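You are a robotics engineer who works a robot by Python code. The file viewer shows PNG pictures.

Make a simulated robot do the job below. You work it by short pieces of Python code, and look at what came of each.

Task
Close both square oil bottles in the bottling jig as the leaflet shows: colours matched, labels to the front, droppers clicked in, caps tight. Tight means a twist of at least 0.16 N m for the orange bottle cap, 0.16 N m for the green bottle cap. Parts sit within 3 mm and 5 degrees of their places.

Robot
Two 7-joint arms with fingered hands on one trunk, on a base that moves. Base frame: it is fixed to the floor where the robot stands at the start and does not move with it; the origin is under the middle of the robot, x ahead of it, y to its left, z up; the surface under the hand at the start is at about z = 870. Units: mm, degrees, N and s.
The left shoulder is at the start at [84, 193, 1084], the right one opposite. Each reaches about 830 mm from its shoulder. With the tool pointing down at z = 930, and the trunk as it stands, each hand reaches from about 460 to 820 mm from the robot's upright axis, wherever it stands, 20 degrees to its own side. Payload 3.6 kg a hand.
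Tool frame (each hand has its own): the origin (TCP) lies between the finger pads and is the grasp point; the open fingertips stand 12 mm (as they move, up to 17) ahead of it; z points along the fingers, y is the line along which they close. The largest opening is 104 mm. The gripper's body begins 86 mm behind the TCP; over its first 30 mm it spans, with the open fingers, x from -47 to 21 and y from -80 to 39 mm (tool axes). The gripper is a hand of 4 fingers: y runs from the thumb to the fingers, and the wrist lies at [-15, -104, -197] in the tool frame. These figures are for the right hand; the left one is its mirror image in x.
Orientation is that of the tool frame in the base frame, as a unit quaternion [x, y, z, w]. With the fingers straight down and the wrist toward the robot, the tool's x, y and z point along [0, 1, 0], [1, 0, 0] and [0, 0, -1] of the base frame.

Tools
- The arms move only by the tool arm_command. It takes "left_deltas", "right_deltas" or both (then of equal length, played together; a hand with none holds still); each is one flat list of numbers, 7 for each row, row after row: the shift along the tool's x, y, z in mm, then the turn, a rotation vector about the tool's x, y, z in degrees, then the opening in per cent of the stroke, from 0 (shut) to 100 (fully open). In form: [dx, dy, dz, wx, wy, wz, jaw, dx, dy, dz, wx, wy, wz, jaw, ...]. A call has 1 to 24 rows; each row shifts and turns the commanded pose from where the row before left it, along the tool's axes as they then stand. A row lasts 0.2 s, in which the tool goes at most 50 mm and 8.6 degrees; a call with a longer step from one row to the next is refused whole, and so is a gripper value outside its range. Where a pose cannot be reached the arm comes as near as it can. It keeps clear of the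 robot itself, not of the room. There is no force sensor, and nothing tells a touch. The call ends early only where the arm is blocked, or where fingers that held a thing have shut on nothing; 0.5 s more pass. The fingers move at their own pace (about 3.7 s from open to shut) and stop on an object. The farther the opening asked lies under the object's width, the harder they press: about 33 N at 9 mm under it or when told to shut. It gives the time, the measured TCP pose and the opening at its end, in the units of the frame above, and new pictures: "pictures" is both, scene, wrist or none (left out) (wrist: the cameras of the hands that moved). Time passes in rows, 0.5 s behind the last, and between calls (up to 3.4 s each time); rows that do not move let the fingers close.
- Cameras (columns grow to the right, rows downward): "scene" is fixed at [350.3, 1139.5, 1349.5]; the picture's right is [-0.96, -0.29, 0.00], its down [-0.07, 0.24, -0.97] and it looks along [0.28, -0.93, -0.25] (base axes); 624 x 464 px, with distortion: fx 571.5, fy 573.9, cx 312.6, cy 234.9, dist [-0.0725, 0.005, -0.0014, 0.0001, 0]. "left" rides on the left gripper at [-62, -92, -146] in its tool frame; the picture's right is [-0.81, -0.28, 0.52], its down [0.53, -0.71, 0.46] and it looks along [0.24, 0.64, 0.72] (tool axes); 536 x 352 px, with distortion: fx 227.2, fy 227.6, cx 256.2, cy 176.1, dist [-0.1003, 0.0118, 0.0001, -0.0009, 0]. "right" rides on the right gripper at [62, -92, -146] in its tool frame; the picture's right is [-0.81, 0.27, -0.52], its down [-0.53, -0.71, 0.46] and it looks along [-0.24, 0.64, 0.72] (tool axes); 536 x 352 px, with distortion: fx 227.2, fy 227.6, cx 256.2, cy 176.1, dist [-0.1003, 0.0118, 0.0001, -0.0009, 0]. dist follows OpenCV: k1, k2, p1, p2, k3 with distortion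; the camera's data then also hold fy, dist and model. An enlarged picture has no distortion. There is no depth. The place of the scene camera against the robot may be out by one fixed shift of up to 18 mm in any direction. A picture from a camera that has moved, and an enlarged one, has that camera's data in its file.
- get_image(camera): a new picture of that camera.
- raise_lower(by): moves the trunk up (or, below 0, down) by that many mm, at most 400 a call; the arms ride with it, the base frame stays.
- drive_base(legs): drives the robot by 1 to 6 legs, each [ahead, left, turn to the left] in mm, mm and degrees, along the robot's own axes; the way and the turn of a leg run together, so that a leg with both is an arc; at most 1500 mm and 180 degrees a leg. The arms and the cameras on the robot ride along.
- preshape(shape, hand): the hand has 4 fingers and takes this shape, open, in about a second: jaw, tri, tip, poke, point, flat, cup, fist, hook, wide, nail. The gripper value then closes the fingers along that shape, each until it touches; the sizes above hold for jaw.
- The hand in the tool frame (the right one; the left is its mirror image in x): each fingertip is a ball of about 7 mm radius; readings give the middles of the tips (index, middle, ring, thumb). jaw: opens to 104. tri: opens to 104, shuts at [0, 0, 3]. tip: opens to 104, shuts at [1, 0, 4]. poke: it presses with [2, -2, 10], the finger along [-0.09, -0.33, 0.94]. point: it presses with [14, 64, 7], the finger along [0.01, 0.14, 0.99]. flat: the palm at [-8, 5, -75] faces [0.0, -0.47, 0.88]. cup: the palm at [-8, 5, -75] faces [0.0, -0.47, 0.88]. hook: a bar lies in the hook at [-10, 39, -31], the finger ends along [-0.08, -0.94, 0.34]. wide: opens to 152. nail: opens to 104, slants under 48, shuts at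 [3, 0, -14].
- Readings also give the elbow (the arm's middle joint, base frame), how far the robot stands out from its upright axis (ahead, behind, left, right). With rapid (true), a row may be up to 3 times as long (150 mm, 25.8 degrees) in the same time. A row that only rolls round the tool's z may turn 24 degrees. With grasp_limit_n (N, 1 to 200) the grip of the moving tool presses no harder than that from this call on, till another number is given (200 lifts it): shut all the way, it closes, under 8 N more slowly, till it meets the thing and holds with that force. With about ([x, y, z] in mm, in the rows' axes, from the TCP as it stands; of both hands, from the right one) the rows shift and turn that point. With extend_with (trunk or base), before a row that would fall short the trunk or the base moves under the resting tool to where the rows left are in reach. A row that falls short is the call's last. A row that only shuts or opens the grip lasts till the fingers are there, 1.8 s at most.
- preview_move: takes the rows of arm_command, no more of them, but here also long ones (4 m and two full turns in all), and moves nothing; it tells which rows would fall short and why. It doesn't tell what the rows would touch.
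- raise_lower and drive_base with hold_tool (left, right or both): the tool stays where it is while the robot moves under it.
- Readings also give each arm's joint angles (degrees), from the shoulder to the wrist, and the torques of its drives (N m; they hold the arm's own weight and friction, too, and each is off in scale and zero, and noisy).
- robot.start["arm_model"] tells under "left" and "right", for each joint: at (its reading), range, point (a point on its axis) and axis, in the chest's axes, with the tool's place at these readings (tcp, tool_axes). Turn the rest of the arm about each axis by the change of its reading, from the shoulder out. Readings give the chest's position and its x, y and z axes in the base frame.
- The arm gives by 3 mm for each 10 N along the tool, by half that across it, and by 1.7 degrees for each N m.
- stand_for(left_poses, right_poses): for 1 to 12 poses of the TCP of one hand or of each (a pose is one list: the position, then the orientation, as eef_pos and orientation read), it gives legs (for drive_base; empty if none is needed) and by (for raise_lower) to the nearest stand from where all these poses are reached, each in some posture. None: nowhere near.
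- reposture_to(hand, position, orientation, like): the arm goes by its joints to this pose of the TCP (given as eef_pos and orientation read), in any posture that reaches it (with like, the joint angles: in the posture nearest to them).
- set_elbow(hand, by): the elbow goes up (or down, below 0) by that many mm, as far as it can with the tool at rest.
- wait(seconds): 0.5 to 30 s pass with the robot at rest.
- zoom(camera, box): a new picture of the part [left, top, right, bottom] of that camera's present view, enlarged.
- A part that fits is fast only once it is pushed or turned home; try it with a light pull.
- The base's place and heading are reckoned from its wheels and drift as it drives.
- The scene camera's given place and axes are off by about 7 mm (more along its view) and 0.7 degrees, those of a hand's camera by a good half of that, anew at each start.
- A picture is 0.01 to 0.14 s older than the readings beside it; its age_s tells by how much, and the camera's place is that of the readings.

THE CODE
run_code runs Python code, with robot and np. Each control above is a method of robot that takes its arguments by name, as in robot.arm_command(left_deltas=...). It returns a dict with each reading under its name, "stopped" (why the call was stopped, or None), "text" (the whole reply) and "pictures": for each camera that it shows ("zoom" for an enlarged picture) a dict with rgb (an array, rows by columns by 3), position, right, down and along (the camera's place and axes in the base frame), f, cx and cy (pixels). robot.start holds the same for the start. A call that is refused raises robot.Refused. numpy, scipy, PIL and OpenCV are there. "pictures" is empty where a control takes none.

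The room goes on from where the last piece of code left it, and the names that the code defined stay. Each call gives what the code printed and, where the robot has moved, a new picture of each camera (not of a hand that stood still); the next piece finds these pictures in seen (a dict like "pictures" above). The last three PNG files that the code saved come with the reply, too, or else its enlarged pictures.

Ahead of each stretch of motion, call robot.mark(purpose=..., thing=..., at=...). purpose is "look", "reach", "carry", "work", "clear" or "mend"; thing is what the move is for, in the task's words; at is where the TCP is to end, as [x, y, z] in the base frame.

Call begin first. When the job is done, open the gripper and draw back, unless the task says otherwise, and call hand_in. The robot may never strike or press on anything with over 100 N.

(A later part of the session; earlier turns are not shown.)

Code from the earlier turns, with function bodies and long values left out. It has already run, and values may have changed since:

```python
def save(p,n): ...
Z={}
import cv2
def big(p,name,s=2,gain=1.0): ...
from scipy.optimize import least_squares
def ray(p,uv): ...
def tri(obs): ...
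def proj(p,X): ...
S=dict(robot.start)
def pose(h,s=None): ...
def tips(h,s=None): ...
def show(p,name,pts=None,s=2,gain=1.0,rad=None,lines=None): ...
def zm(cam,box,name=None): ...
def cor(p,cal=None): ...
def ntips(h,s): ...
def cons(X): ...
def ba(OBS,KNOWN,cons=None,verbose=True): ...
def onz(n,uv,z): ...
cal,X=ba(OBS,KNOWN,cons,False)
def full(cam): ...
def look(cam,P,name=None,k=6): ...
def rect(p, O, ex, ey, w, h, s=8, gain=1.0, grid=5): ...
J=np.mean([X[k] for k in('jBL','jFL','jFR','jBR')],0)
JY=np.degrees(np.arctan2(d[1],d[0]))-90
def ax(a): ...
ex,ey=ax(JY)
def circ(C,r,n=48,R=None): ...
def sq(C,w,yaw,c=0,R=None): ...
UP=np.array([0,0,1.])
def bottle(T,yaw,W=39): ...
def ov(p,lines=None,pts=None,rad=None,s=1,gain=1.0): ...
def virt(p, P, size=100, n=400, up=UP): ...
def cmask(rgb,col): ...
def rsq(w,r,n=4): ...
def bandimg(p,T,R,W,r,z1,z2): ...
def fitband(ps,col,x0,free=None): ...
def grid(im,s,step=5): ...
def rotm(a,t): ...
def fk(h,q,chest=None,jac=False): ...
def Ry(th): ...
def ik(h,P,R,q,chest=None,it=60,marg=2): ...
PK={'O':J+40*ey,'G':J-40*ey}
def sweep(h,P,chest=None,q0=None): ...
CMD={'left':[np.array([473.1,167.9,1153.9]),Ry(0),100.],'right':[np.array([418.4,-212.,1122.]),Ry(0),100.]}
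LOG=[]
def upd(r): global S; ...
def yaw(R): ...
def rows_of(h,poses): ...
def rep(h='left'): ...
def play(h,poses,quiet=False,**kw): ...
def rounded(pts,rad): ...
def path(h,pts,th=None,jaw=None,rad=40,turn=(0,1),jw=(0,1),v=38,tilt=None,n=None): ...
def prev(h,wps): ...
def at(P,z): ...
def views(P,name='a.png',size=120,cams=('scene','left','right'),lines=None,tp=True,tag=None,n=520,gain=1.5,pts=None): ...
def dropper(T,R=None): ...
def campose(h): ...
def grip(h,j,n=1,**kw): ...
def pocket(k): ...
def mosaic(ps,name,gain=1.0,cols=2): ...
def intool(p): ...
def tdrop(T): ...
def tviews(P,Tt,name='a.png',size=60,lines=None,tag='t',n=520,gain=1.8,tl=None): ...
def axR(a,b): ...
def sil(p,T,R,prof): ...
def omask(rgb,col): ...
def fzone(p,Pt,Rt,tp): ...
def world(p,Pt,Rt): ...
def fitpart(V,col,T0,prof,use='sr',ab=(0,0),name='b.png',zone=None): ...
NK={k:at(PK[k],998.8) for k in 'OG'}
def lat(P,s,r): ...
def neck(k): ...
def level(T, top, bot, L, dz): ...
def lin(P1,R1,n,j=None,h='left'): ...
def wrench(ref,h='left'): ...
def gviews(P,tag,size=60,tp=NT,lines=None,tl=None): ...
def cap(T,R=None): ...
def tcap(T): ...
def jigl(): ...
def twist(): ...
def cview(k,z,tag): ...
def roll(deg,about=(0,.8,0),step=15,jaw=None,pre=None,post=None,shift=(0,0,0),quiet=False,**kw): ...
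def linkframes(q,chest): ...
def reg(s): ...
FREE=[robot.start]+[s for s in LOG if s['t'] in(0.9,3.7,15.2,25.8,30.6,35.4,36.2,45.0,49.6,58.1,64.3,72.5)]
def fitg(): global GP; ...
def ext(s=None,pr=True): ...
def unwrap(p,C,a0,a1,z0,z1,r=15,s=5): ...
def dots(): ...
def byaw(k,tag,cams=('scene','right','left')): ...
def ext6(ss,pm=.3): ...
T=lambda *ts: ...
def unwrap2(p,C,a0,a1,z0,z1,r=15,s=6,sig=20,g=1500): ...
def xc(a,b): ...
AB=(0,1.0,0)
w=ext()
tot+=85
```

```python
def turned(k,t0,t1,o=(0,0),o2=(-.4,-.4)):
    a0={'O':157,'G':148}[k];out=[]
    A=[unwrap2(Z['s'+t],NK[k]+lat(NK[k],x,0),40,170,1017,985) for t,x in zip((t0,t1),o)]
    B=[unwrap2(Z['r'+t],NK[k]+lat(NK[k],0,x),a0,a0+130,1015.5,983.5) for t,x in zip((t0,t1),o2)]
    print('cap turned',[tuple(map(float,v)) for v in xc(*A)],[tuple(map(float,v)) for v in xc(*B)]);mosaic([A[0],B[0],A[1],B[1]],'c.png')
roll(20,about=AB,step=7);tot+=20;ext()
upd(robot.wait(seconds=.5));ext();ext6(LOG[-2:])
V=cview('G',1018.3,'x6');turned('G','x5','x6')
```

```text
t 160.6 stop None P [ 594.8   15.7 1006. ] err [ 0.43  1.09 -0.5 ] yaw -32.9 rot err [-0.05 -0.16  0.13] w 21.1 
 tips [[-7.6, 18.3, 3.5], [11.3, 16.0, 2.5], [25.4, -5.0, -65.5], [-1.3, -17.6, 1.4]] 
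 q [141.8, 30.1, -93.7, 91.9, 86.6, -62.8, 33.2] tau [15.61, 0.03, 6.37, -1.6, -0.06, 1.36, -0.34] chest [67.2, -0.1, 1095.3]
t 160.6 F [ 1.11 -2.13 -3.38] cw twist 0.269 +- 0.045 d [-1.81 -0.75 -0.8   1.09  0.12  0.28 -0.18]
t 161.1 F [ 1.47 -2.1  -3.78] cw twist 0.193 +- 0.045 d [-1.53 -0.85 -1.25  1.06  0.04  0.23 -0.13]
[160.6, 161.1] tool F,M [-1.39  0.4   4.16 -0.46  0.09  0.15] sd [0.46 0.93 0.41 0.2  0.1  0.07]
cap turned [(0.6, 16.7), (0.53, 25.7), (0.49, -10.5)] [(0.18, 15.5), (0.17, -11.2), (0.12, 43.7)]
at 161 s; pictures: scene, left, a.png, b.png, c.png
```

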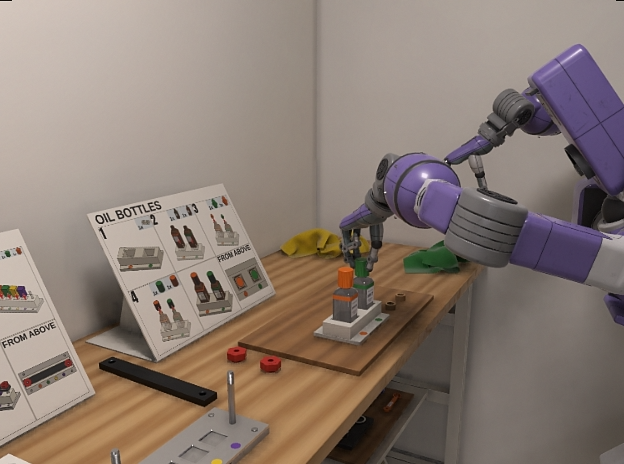

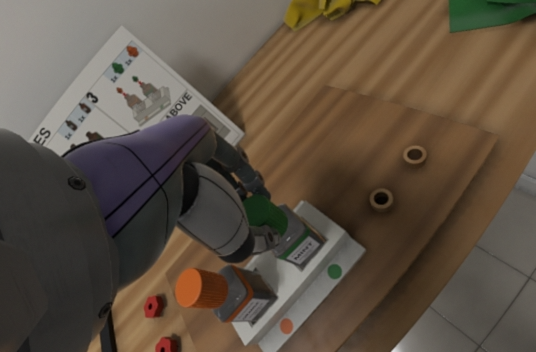

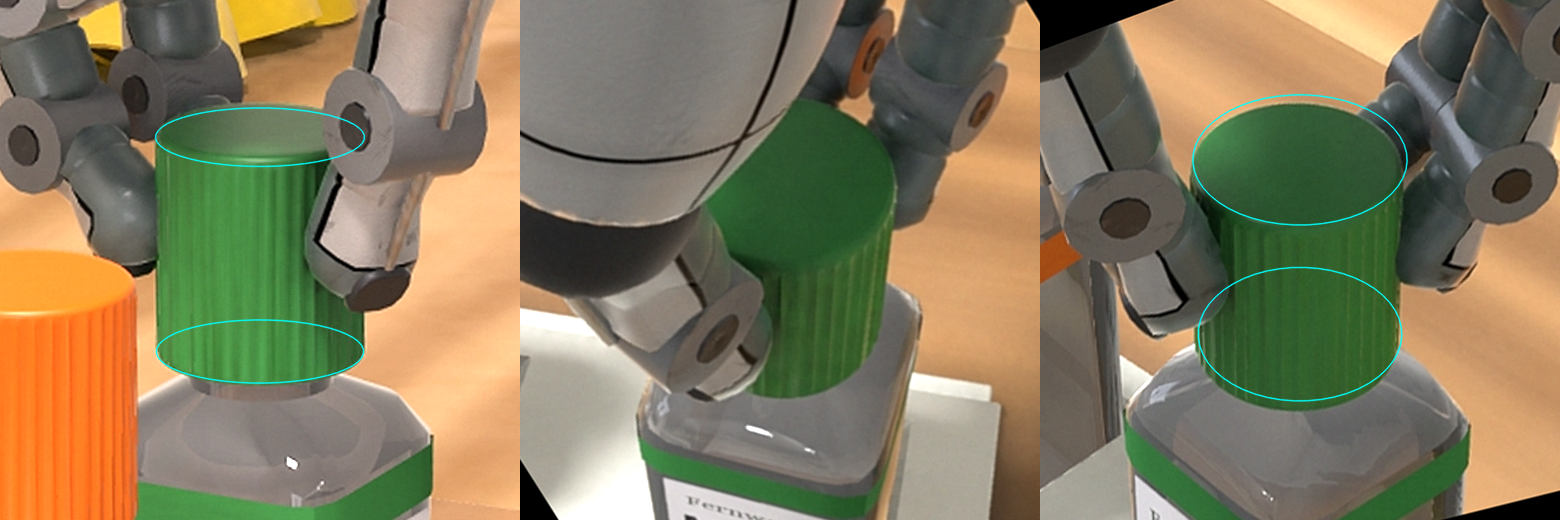

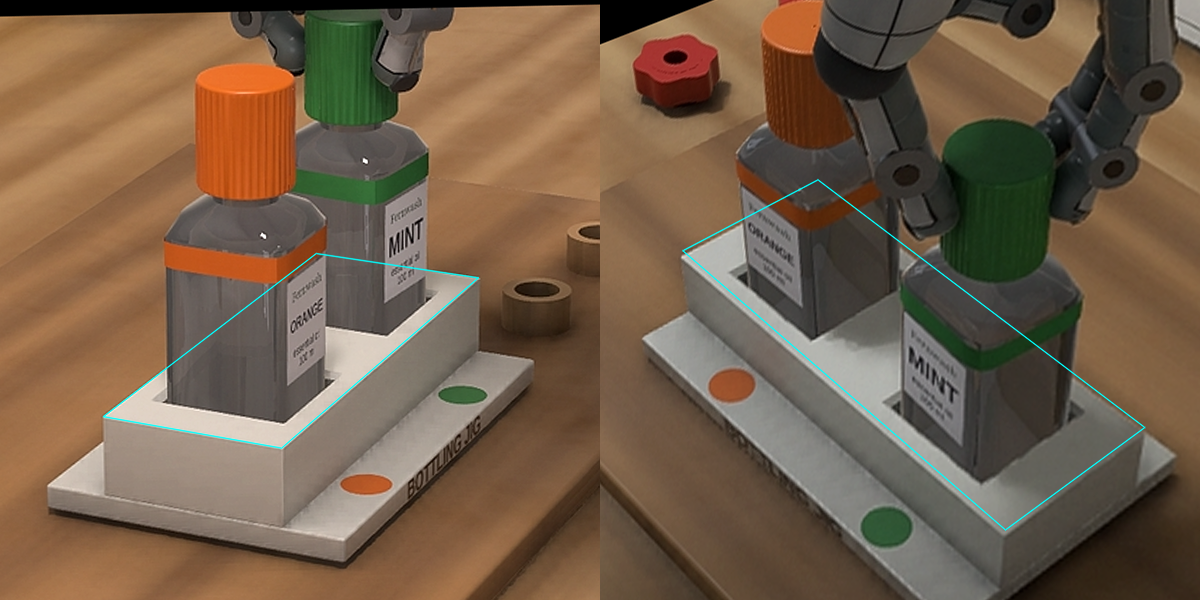

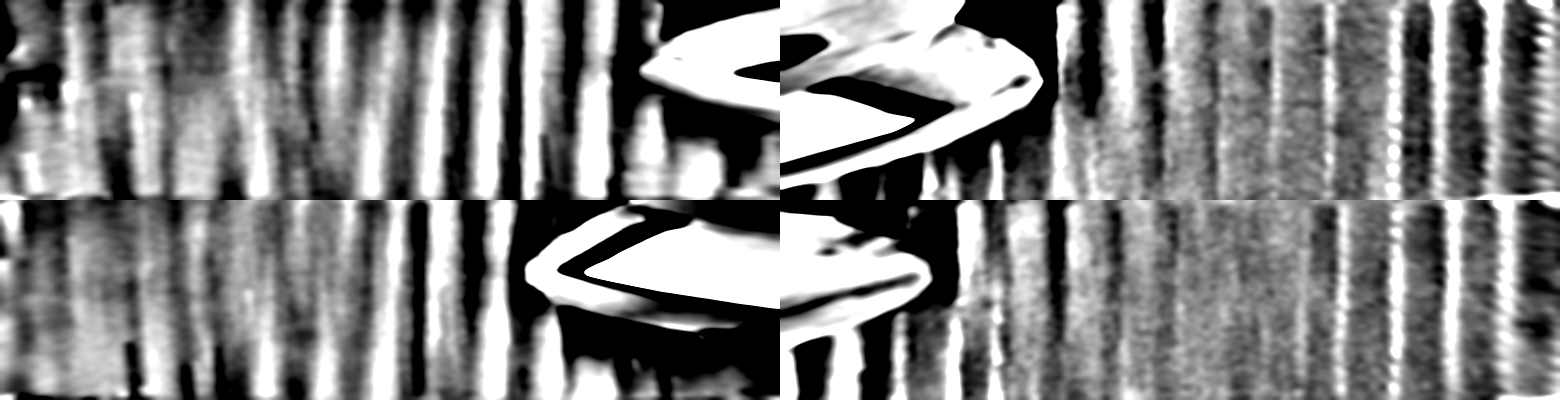

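```python
roll(13,about=AB,step=6);tot+=13;ext()
upd(robot.wait(seconds=.5));ext();ext6(LOG[-2:])
V=cview('G',1018.2,'x7');turned('G','x6','x7')
```

```text
t 162.3 stop None P [ 597.9   16.1 1006.6] err [3.38 1.31 0.1 ] yaw -45.8 rot err [-0.38 -0.28  0.16] w 13.2 
 tips [[-7.5, 13.8, 2.9], [9.9, 8.3, 0.6], [25.4, -5.0, -65.5], [10.1, -1.7, -3.6]] 
 q [138.3, 30.9, -89.6, 87.6, 94.3, -61.8, 13.4] tau [15.6, -0.74, 6.19, 1.21, 1.03, -0.43, -0.13] chest [67.8, 0.3, 1094.7]
t 162.3 F [-8.49  2.02 -3.22] cw twist 0.003 +- 0.045 d [-2.38 -1.44 -1.03  3.39  1.1  -1.63  0.03]
t 162.8 F [-9.12  2.02 -4.65] cw twist -0.050 +- 0.046 d [-2.57 -2.26 -1.67  4.23  1.07 -1.92  0.06]
[162.3, 162.8] tool F,M [-8.77 -8.53  3.41 -0.06  1.01 -0.6 ] sd [0.51 0.92 0.42 0.2  0.11 0.07]
cap turned [(0.2, -17.3), (0.08, -8.5), (0.02, -1.2)] [(0.13, -18.2), (0.11, 47.2), (0.11, 6.7)]
at 163 s; pictures: scene, left, a.png, b.png, c.png
```

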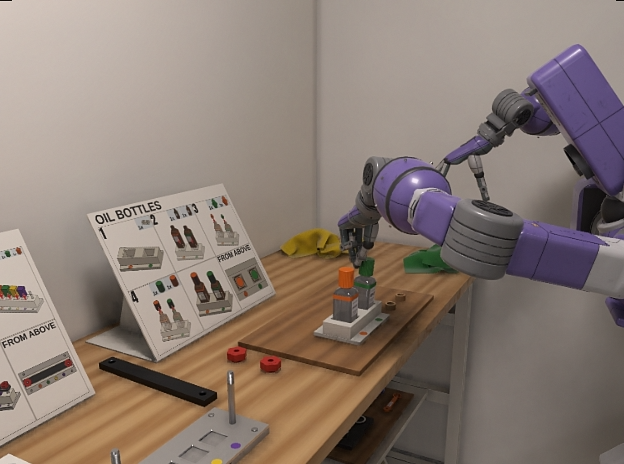

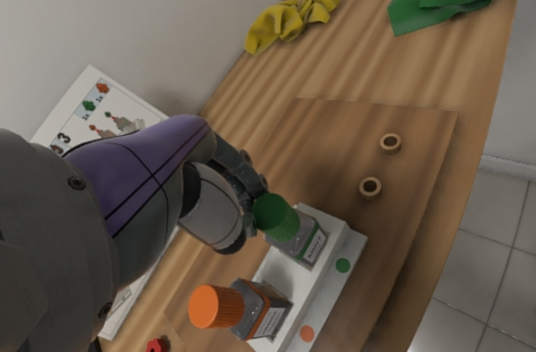

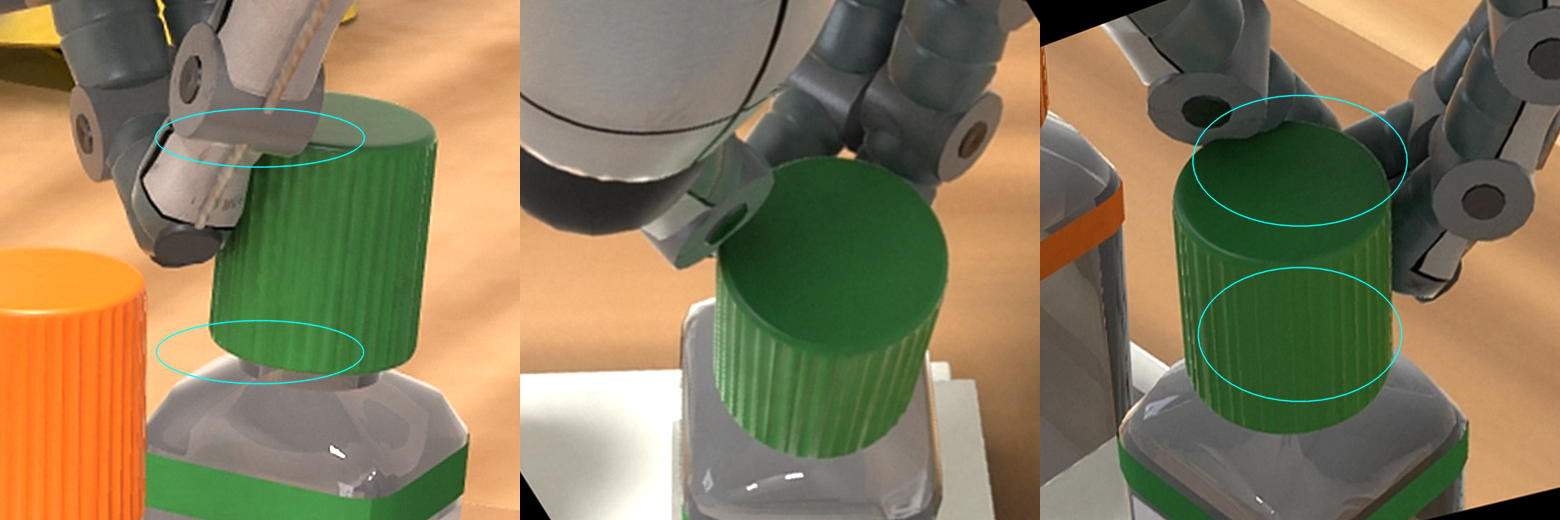

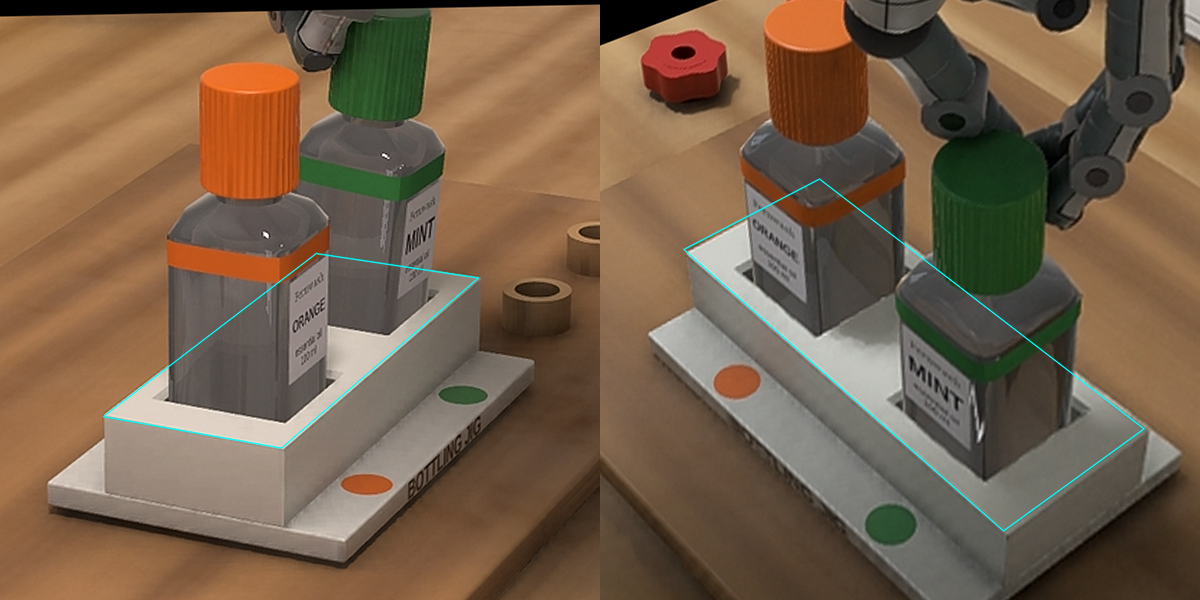

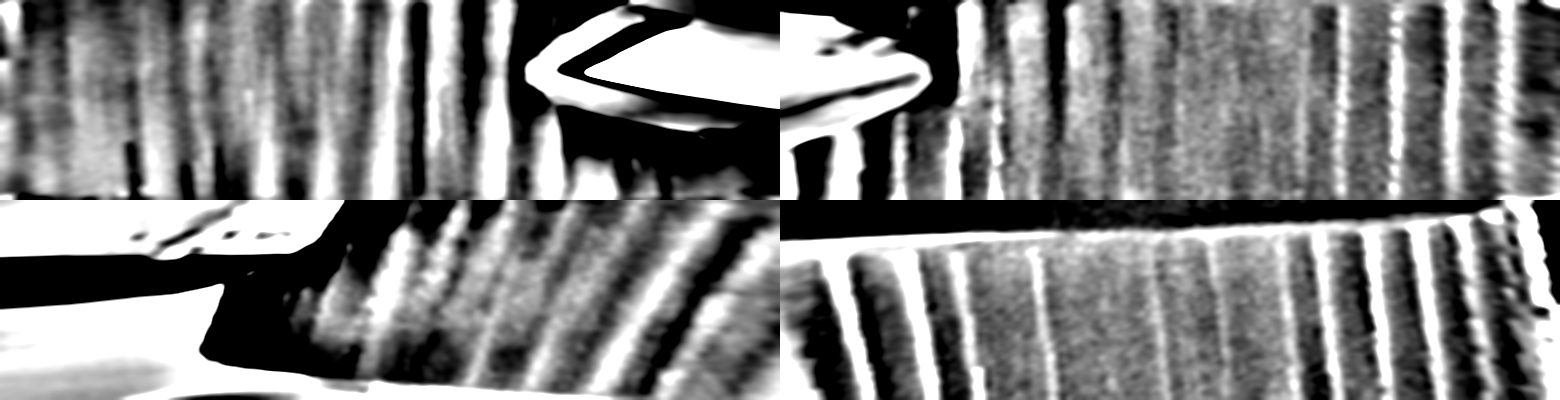

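```python
P,R,j=CMD['left']
robot.mark(purpose='mend',thing='green bottle cap',at=list(P+[14,4,29]))
ps=[(P+np.array(d),R,j) for d in([3,.7,0],[7,1.7,.4],[11,2.8,1],[14.5,3.6,2],[17,4.2,4.5],[17.5,4.5,12],[16.5,4.3,21],[14,4,29])]
play('left',ps);ext()
V=cview('G',1018.2,'x8');turned('G','x6','x8')
mosaic(byaw('G','5'),'b.png',cols=3)
```

```text
t 164.8 stop None P [ 608.6   17.6 1033.4] err [ 0.08 -1.19 -2.1 ] yaw -46.1 rot err [ 0.    0.   -0.06] w 3.9 
 tips [[-9.4, 9.0, 4.0], [9.0, 9.7, 4.5], [25.5, -6.4, -56.0], [0.1, -10.4, 3.5]] 
 q [140.5, 28.4, -88.7, 81.3, 98.0, -64.8, 9.1] tau [18.7, 1.32, 6.82, -1.88, -0.04, 1.1, -0.12] chest [68.6, 0.2, 1094.0]
t 164.8 F [-0.61  0.48  0.16] cw twist -0.061 +- 0.045 d [ 0.27  0.59 -0.16  0.41  0.01 -0.11  0.04]
cap turned [(0.54, -4.3), (0.52, -13.3), (0.51, 4.7)] [(0.19, 4.3), (0.13, 23.7), (0.12, 14.3)]
at 165 s; pictures: scene, left, a.png, c.png, b.png
```

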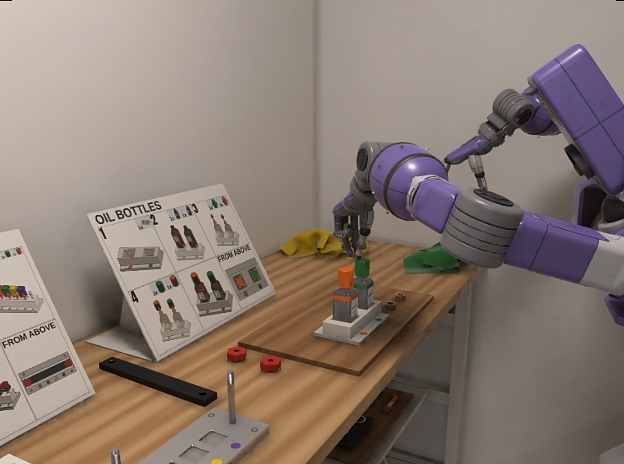

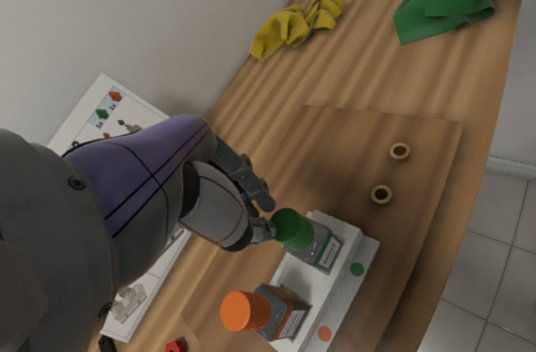

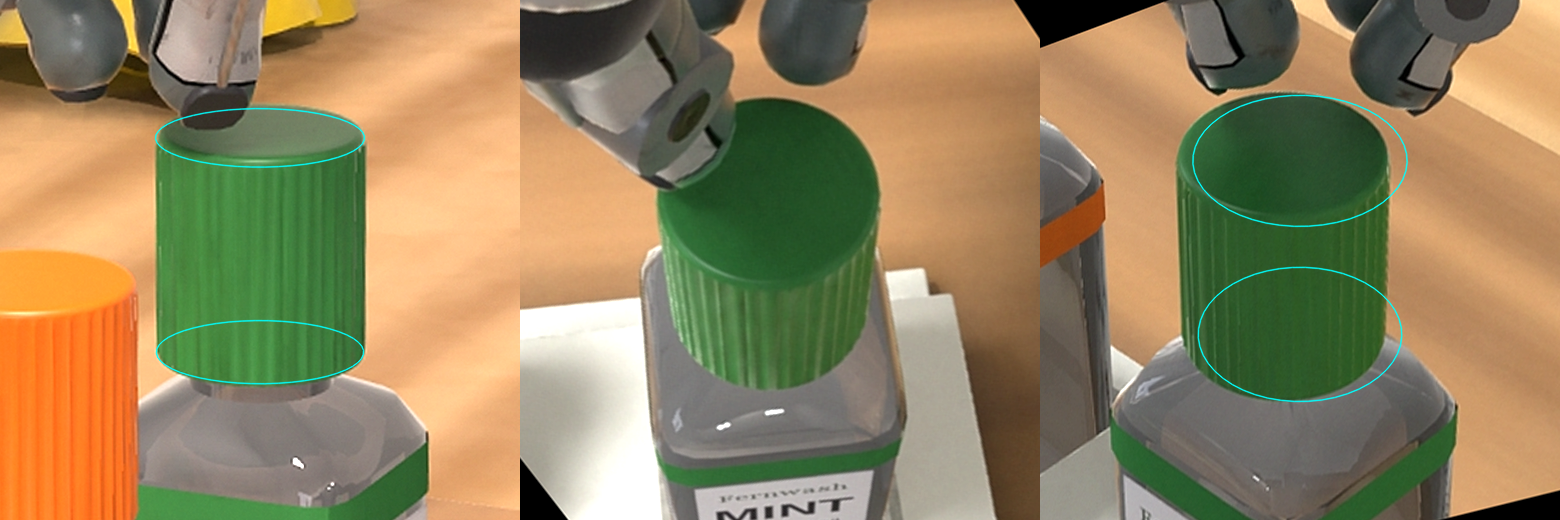

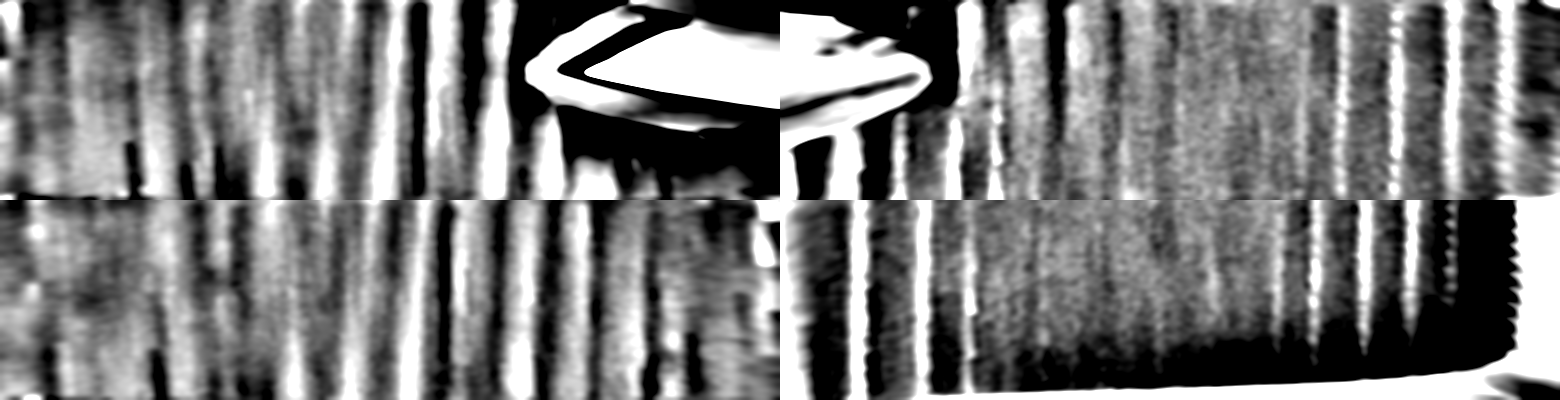

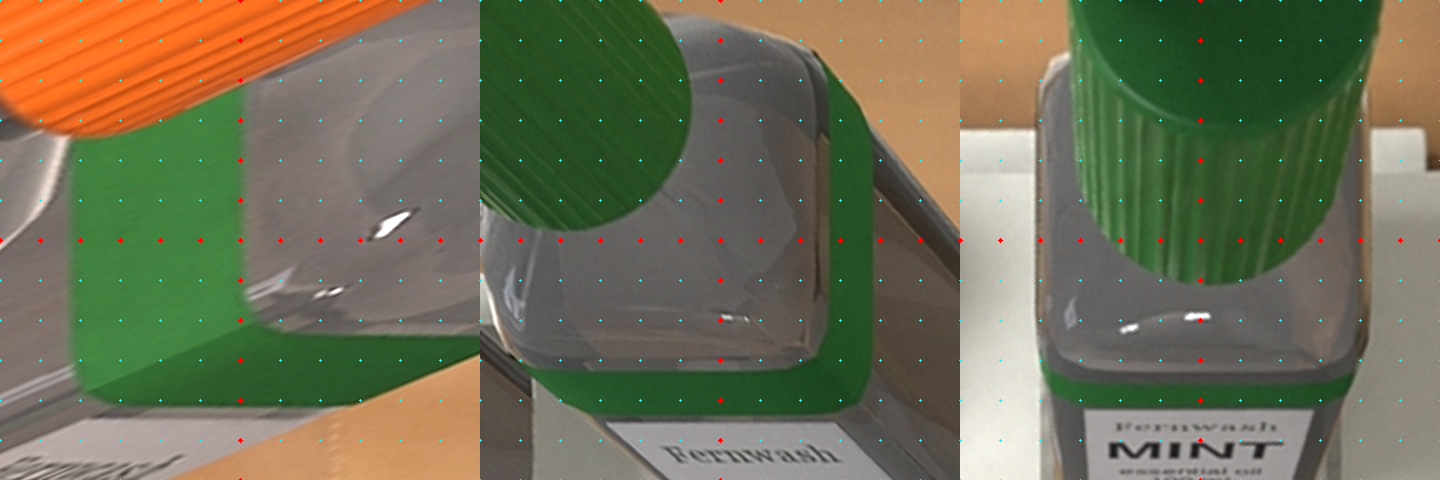

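```python
from scipy.ndimage import map_coordinates,gaussian_filter1d
Jc=lambda a,b,z:at(J+a*ex+b*ey,z)
E=[(Jc(29.7,79.5,918.8),Jc(-29.7,79.5,918.8)),(Jc(-29.7,79.5,918.8),Jc(-29.7,-79.5,918.8)),(Jc(29.7,79.5,917),Jc(29.7,79.5,905)),(Jc(-29.7,79.5,917),Jc(-29.7,79.5,895)),(Jc(-29.7,-79.5,917.5),Jc(-29.7,-79.5,895)),
(Jc(49.7,79.5,893.3),Jc(49.7,50,893.3)),(Jc(29.7,79.5,918.8),Jc(29.7,42,918.8)),(Jc(-49.7,79.5,893.3),Jc(-49.7,-79.5,893.3)),(Jc(-49.7,-79.5,893.3),Jc(-32,-79.5,893.3)),(Jc(-29.7,-79.5,918.8),Jc(-15,-79.5,918.8)),
(Jc(49.7,79.5,893.3),Jc(-49.7,79.5,893.3)),(Jc(49.7,79.5,892.5),Jc(49.7,79.5,885)),(Jc(-49.7,-79.5,892.5),Jc(-49.7,-79.5,885))]
PT=[];TN=[];EI=[]
for i,(a,b) in enumerate(E):
    L=np.linalg.norm(b-a)
    for t in np.linspace(.12,.88,int(np.clip(L,8,40))):PT.append(a+(b-a)*t);TN.append((b-a)/L);EI.append(i)
for k in 'OG':
    for t in np.linspace(0,2*np.pi,40,endpoint=False):PT.append(X['dot'+k]+7.8*np.array([np.cos(t),np.sin(t),0]));TN.append(np.array([-np.sin(t),np.cos(t),0]));EI.append(20)
PT,TN,EI=map(np.array,(PT,TN,EI))
def edges(p,c0=None):
    p=cor(p);uv=proj(p,PT);t=proj(p,PT+TN)-uv;t/=np.linalg.norm(t,axis=1)[:,None];n=np.c_[-t[:,1],t[:,0]]
    s=np.arange(-5,5.01,.05);Q=uv[:,None]+s[None,:,None]*n[:,None]
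    im=cv2.GaussianBlur(p['rgb'][...,2].astype(np.float32),(0,0),.8)
    v=map_coordinates(im,[Q[...,1],Q[...,0]],order=3);gd=np.abs(np.gradient(v,axis=1))
    c0=np.zeros(len(PT)) if c0 is None else c0
    gd=gd*(np.abs(s[None]-c0[:,None])<3);w=np.clip(gd-.5*gd.max(1,keepdims=True),0,None)
    return (w*s).sum(1)/w.sum(1),gd.max(1)*20,n,p
c0,g0,n0,p0=edges(Z['sjx8']);c1,g1,_,_=edges(Z['sjw18'],c0);c0=(c0+c1)/2
O_=at(J,883.3);uv0=proj(p0,PT)
A=np.array([((proj(p0,PT+e)-uv0)*n0).sum(1) for e in np.eye(3)]+[((proj(p0,PT+np.cross(np.radians(e),PT-O_))-uv0)*n0).sum(1) for e in np.eye(3)]).T
def jigmove(p):
    c,g,_,_=edges(p,c0);ok=(g>3)&(g0>3)&(g1>3);w=np.minimum(np.minimum(g,g0),12)[ok]/12/.12
    s=least_squares(lambda x:np.r_[(A[ok]@x-(c-c0)[ok])*w,x[:3]/.03],np.zeros(6),loss='soft_l1');return s.x,np.sqrt(np.diag(np.linalg.inv(s.jac.T@s.jac)))
np.set_printoptions(precision=3)
for t in 'w1 w3 w4 w5 w7 w80 w81 w82 w90 w91 w92 w10 w110 w111 w12 w13 w16 w17 w18 x2 x4 x5 x6 x7 x8'.split():
    p=Z['sj'+t];x,sd=jigmove(p);w=ext(p['S'],False);M=np.cross(np.array(p['S']['left_eef_pos'])-O_,w[:3])/1000+w[3:]
    print(t,'shift',x[:3],'rot',x[3:],'M',M,'tw %.2f'%-w[5])
print(sd)
```

```text
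w1 shift [ 0.311 -0.007  0.08 ] rot [-0.011 -0.012 -0.036] M [-0.452 -0.382  0.073] tw 0.07
w3 shift [ 0.269 -0.005  0.091] rot [ 0.009  0.002 -0.06 ] M [ 0.    -0.053  0.037] tw -0.02
w4 shift [0.268 0.003 0.091] rot [ 0.005 -0.01  -0.045] M [-0.223 -0.267  0.113] tw -0.01
w5 shift [0.29  0.004 0.076] rot [-0.02   0.003 -0.049] M [-0.343 -0.349  0.055] tw 0.08
w7 shift [0.253 0.002 0.094] rot [ 0.012  0.004 -0.046] M [ 0.039 -0.031 -0.008] tw 0.01
w80 shift [0.243 0.004 0.097] rot [ 0.008 -0.    -0.05 ] M [-0.058 -0.111  0.009] tw 0.03
w81 shift [0.234 0.009 0.099] rot [ 0.005 -0.013 -0.04 ] M [-0.302 -0.418  0.136] tw 0.01
w82 shift [0.258 0.001 0.078] rot [-0.02  -0.003 -0.041] M [-0.25  -0.269  0.101] tw -0.00
w90 shift [0.217 0.002 0.096] rot [ 0.012  0.005 -0.038] M [-0.016 -0.154  0.035] tw 0.01
w91 shift [0.189 0.001 0.102] rot [ 0.009  0.009 -0.057] M [-0.004 -0.092  0.056] tw -0.03
w92 shift [0.19  0.013 0.106] rot [ 0.003 -0.014 -0.037] M [-0.393 -0.308  0.16 ] tw -0.04
w10 shift [ 0.218 -0.005  0.082] rot [-0.022 -0.003 -0.035] M [-0.339 -0.325  0.04 ] tw 0.08
w110 shift [ 0.168 -0.008  0.103] rot [ 0.01   0.002 -0.035] M [-0.067 -0.098 -0.023] tw 0.05
w111 shift [ 0.141 -0.005  0.106] rot [ 0.009  0.006 -0.051] M [ 0.064 -0.173 -0.091] tw 0.14
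w12 shift [ 0.124 -0.001  0.107] rot [ 0.011 -0.001 -0.047] M [ 0.147 -0.093 -0.124] tw 0.14
w13 shift [0.121 0.014 0.126] rot [ 0.006 -0.039 -0.003] M [ 0.097 -0.506 -0.122] tw 0.28
w16 shift [0.131 0.003 0.095] rot [-0.002 -0.014 -0.058] M [-0.515 -0.25  -0.089] tw 0.21
w17 shift [0.082 0.006 1.418] rot [-0.384 -1.844 -0.001] M [-1.876 -1.362  0.318] tw 0.27
w18 shift [ 0.077  0.038 -0.003] rot [-0.012 -0.002  0.025] M [-0.068 -0.083 -0.025] tw 0.05
x2 shift [0.03  0.028 0.01 ] rot [ 0.003 -0.01   0.015] M [ 0.117 -0.255 -0.119] tw 0.05
x4 shift [0.004 0.022 0.017] rot [-0.006 -0.018  0.005] M [-0.125 -0.283 -0.088] tw -0.01
x5 shift [0.033 0.006 0.004] rot [ 0.009 -0.001  0.02 ] M [ 0.166 -0.004 -0.111] tw 0.12
x6 shift [0.026 0.011 0.013] rot [ 0.007 -0.007  0.019] M [ 0.407  0.139 -0.12 ] tw 0.19
x7 shift [-0.04  -0.001  0.455] rot [-0.106 -0.604 -0.013] M [-0.025 -1.195 -0.306] tw -0.05
x8 shift [-0.087 -0.01   0.009] rot [ 0.006 -0.004 -0.027] M [-0.076 -0.099  0.042] tw -0.06
[0.01  0.03  0.013 0.007 0.009 0.007]
at 165 s; pictures: none, as the robot has not moved
```

```python
fitg()
def jt(s):
    d=np.array(s['left_joint torques'])-reg(s)@GP;_,Rt,Jm,_=fk('left',s['left_joint angles'],None,True);Jm=Jm.copy();Jm[:3]/=1000
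    return np.r_[Rt.T@Jm[:3],Rt.T@Jm[3:]].T,d
def lastdir(s):
    i=[k for k,x in enumerate(LOG) if x is s][0];q=np.array(s['left_joint angles'])
    for k in range(i-1,-1,-1):
        dq=q-np.array(LOG[k]['left_joint angles'])
        if np.abs(dq).max()>.3:return np.tanh(dq/.3)
known=T(37.7,38.3,39.4,40.0,40.8,51.8,52.8,53.6,65.7,66.1,128.2,82.5,156.9)
run=T(69.0,75.3,76.5,77.8,84.3,85.5,86.7,88.0,93.7,95.0,96.2,97.5,131.0,137.9,144.8,152.0)
groups=[([s],'k',(0,1,3)) for s in known]+[([s],'r',(0,1,3)) for s in run]+[(T(113.8,114.3),'p',(-13,-12.8,0)),(T(162.3,162.8),'p',(-11.7,-5,0))]
tests=[(T(103.2),(0,.5,3)),(T(104.4),(-.7,.5,3)),(T(105.5),(-1.5,.5,3)),(T(107.0,107.5,108.0),(-2.9,.5,3)),(T(109.2),(.4,1.3,3)),(T(110.4),(2.1,1.1,3)),(T(112.1,112.6),(-2.6,.5,3)),(T(159.0,159.5),(0,1.3,3)),(T(160.6,161.1),(0,1.3,3))]
groups+=[(s,'t',c) for s,c in tests]
DATA=[[jt(s) for s in g[0]] for g in groups];sg=np.array([.45,.55,.3,.35,.08,.15,.03])
def res(v):
    sc=v[:7];r=[(sc-1)/.1,[(v[7]-.02)/.02]];W=v[8:].reshape(-1,6)
    for g,D,w in zip(groups,DATA,W):
        wt=np.r_[w[:3],w[3:]+np.cross(np.array(g[2])/1000,w[:3])]
        for Jt,d in D:r.append((sc*(Jt@wt)-d)/sg)
        r.append(w[3:]/[.1,.05,{'k':.03,'r':.015,'p':.1,'t':5}[g[1]]]-[0,0,v[7]/.015*(g[1]=='r')])
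    return np.concatenate(r)
s=least_squares(res,np.r_[np.ones(7),.02,np.zeros(6*len(groups))]);sd=np.sqrt(np.diag(np.linalg.inv(s.jac.T@s.jac)))
print('scales',s.x[:7],sd[:7],'running twist',s.x[7],'chi2/dof',2*s.cost/(len(s.fun)-len(s.x)))
for g,w,e in zip(groups,s.x[8:].reshape(-1,6),sd[8:].reshape(-1,6)):
    if g[1] in 'tp':print(g[0][0]['t'],w,'+-%.3f'%e[5])
```

```text
res [0.312 0.473 0.242 0.27  0.038 0.091 0.027]
scales [1.067 0.892 0.9   1.189 0.671 1.219 0.912] [0.062 0.059 0.051 0.067 0.041 0.069 0.087] running twist 0.013234733344629504 chi2/dof 0.7823958829622326
113.8 [ -7.531 -14.854   3.75   -0.024  -0.002   0.036] +-0.044
162.3 [-6.666 -7.365  3.304  0.03   0.015 -0.012] +-0.043
103.2 [ 0.158 -1.952  3.497 -0.    -0.005  0.035] +-0.052
104.4 [-1.561 -2.064  2.009 -0.014  0.002  0.148] +-0.053
105.5 [-2.892 -0.817  3.425 -0.034  0.005  0.155] +-0.053
107.0 [-4.991 -0.605  4.446 -0.005  0.008  0.358] +-0.045
109.2 [ 2.447  0.404  1.745 -0.022  0.007  0.213] +-0.061
110.4 [ 5.844 -2.331 -0.924 -0.005  0.003 -0.003] +-0.058
112.1 [-0.083 -3.289  2.796 -0.034 -0.002  0.22 ] +-0.051
159.0 [-0.516  0.202  3.36  -0.029  0.006  0.131] +-0.043
160.6 [-1.108  1.761  3.628 -0.04   0.01   0.238] +-0.046
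at 165 s; pictures: none, as the robot has not moved
```

```python
P,R,j=CMD['left'];e=np.array([530,120,1130.])
robot.mark(purpose='clear',thing='green bottle cap',at=list(e))
play('left',path('left',[P+45*UP,e],th=-20,jaw=100,rad=35,v=16))
np.set_printoptions(precision=2)
L=jigl()+cap(at(PK['O'],1018.3))+cap(at(PK['G'],1018.3))
V=views(J+40*UP,size=200,tp=False,lines=L,gain=1.3,n=560)
mosaic(byaw('O','6')+byaw('G','7'),'b.png',cols=3)
ims=[ov(virt(look('scene',NK[k],None,8),at(PK[k],995),70,520),cap(at(PK[k],1018.3))+[sq(at(PK[k],962),39.3,JY,3)],gain=1.5) for k in 'OG']
ims.append(ov(virt(look('right',(X['ring1']+X['ring2'])/2,None,4),(X['ring1']+X['ring2'])/2,120,520),None,[X['ring1'],X['ring2']],gain=1.5))
mosaic(ims,'c.png',cols=3)
```

```text
t 167.8 stop None P [ 530.1  119.9 1129.3] err [ 0.1 -0.1 -0.7] yaw -20.0 rot err [-0.066  0.094  0.05 ] w 95.6 
 tips [[-9.5, 56.0, 4.1], [7.8, 55.5, 3.9], [25.1, -7.9, -54.9], [0.1, -56.7, 2.0]] 
 q [153.3, 44.8, -83.5, 100.6, 93.5, -83.4, 39.2] tau [14.52, -1.81, 5.79, -3.69, -0.22, 0.94, -0.19] chest [68.8, 0.2, 1093.7]
at 170 s; pictures: scene, left, a.png, b.png, c.png
```

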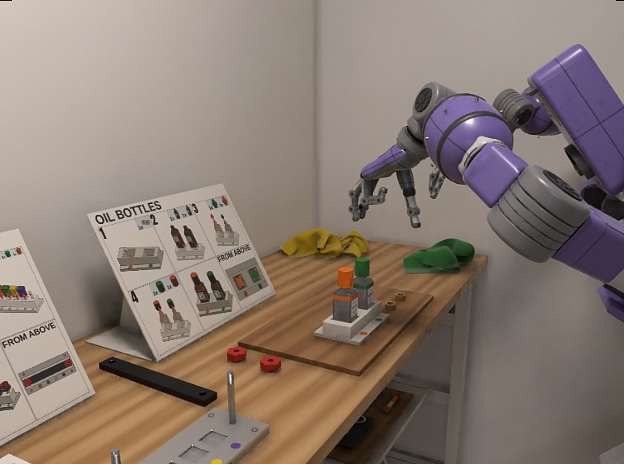

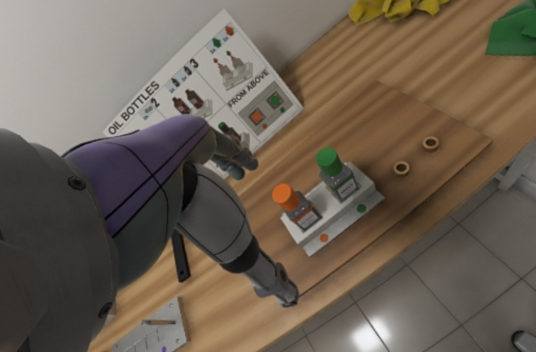

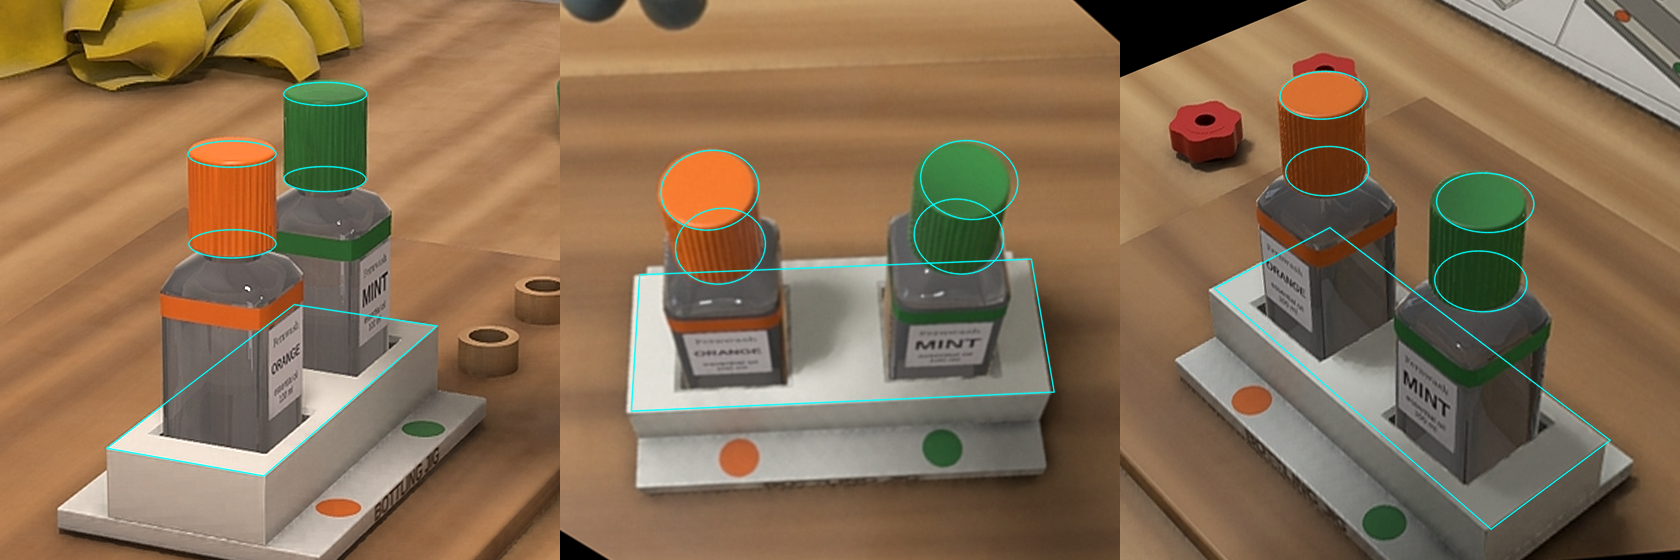

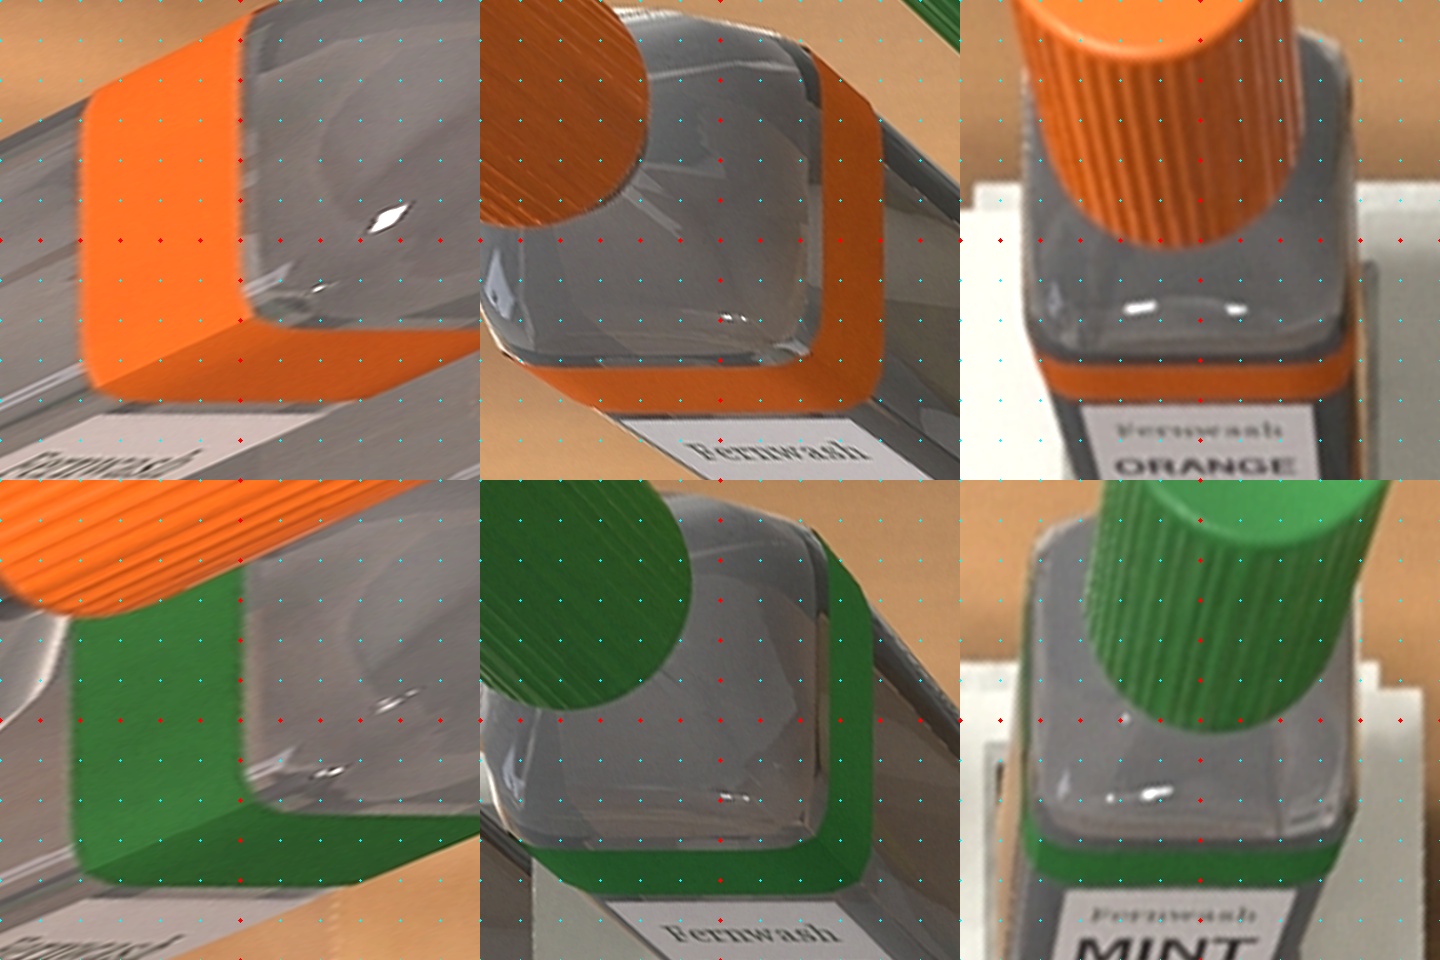

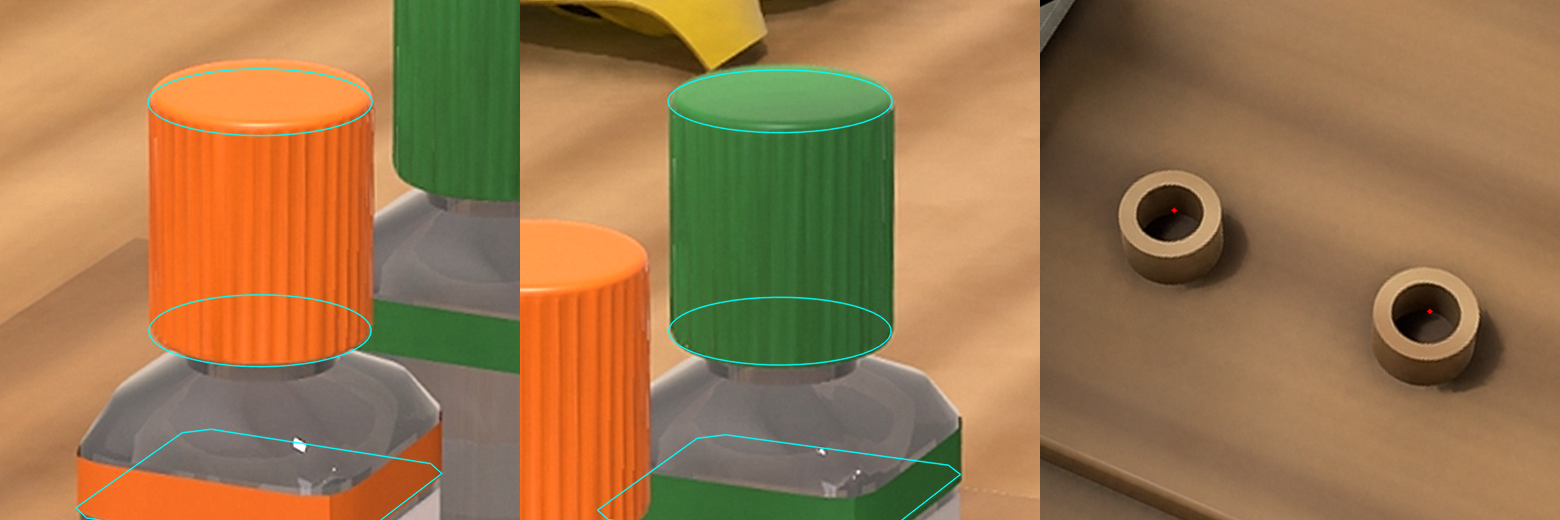

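Request:
hand_in()

```text
Handed in.
```

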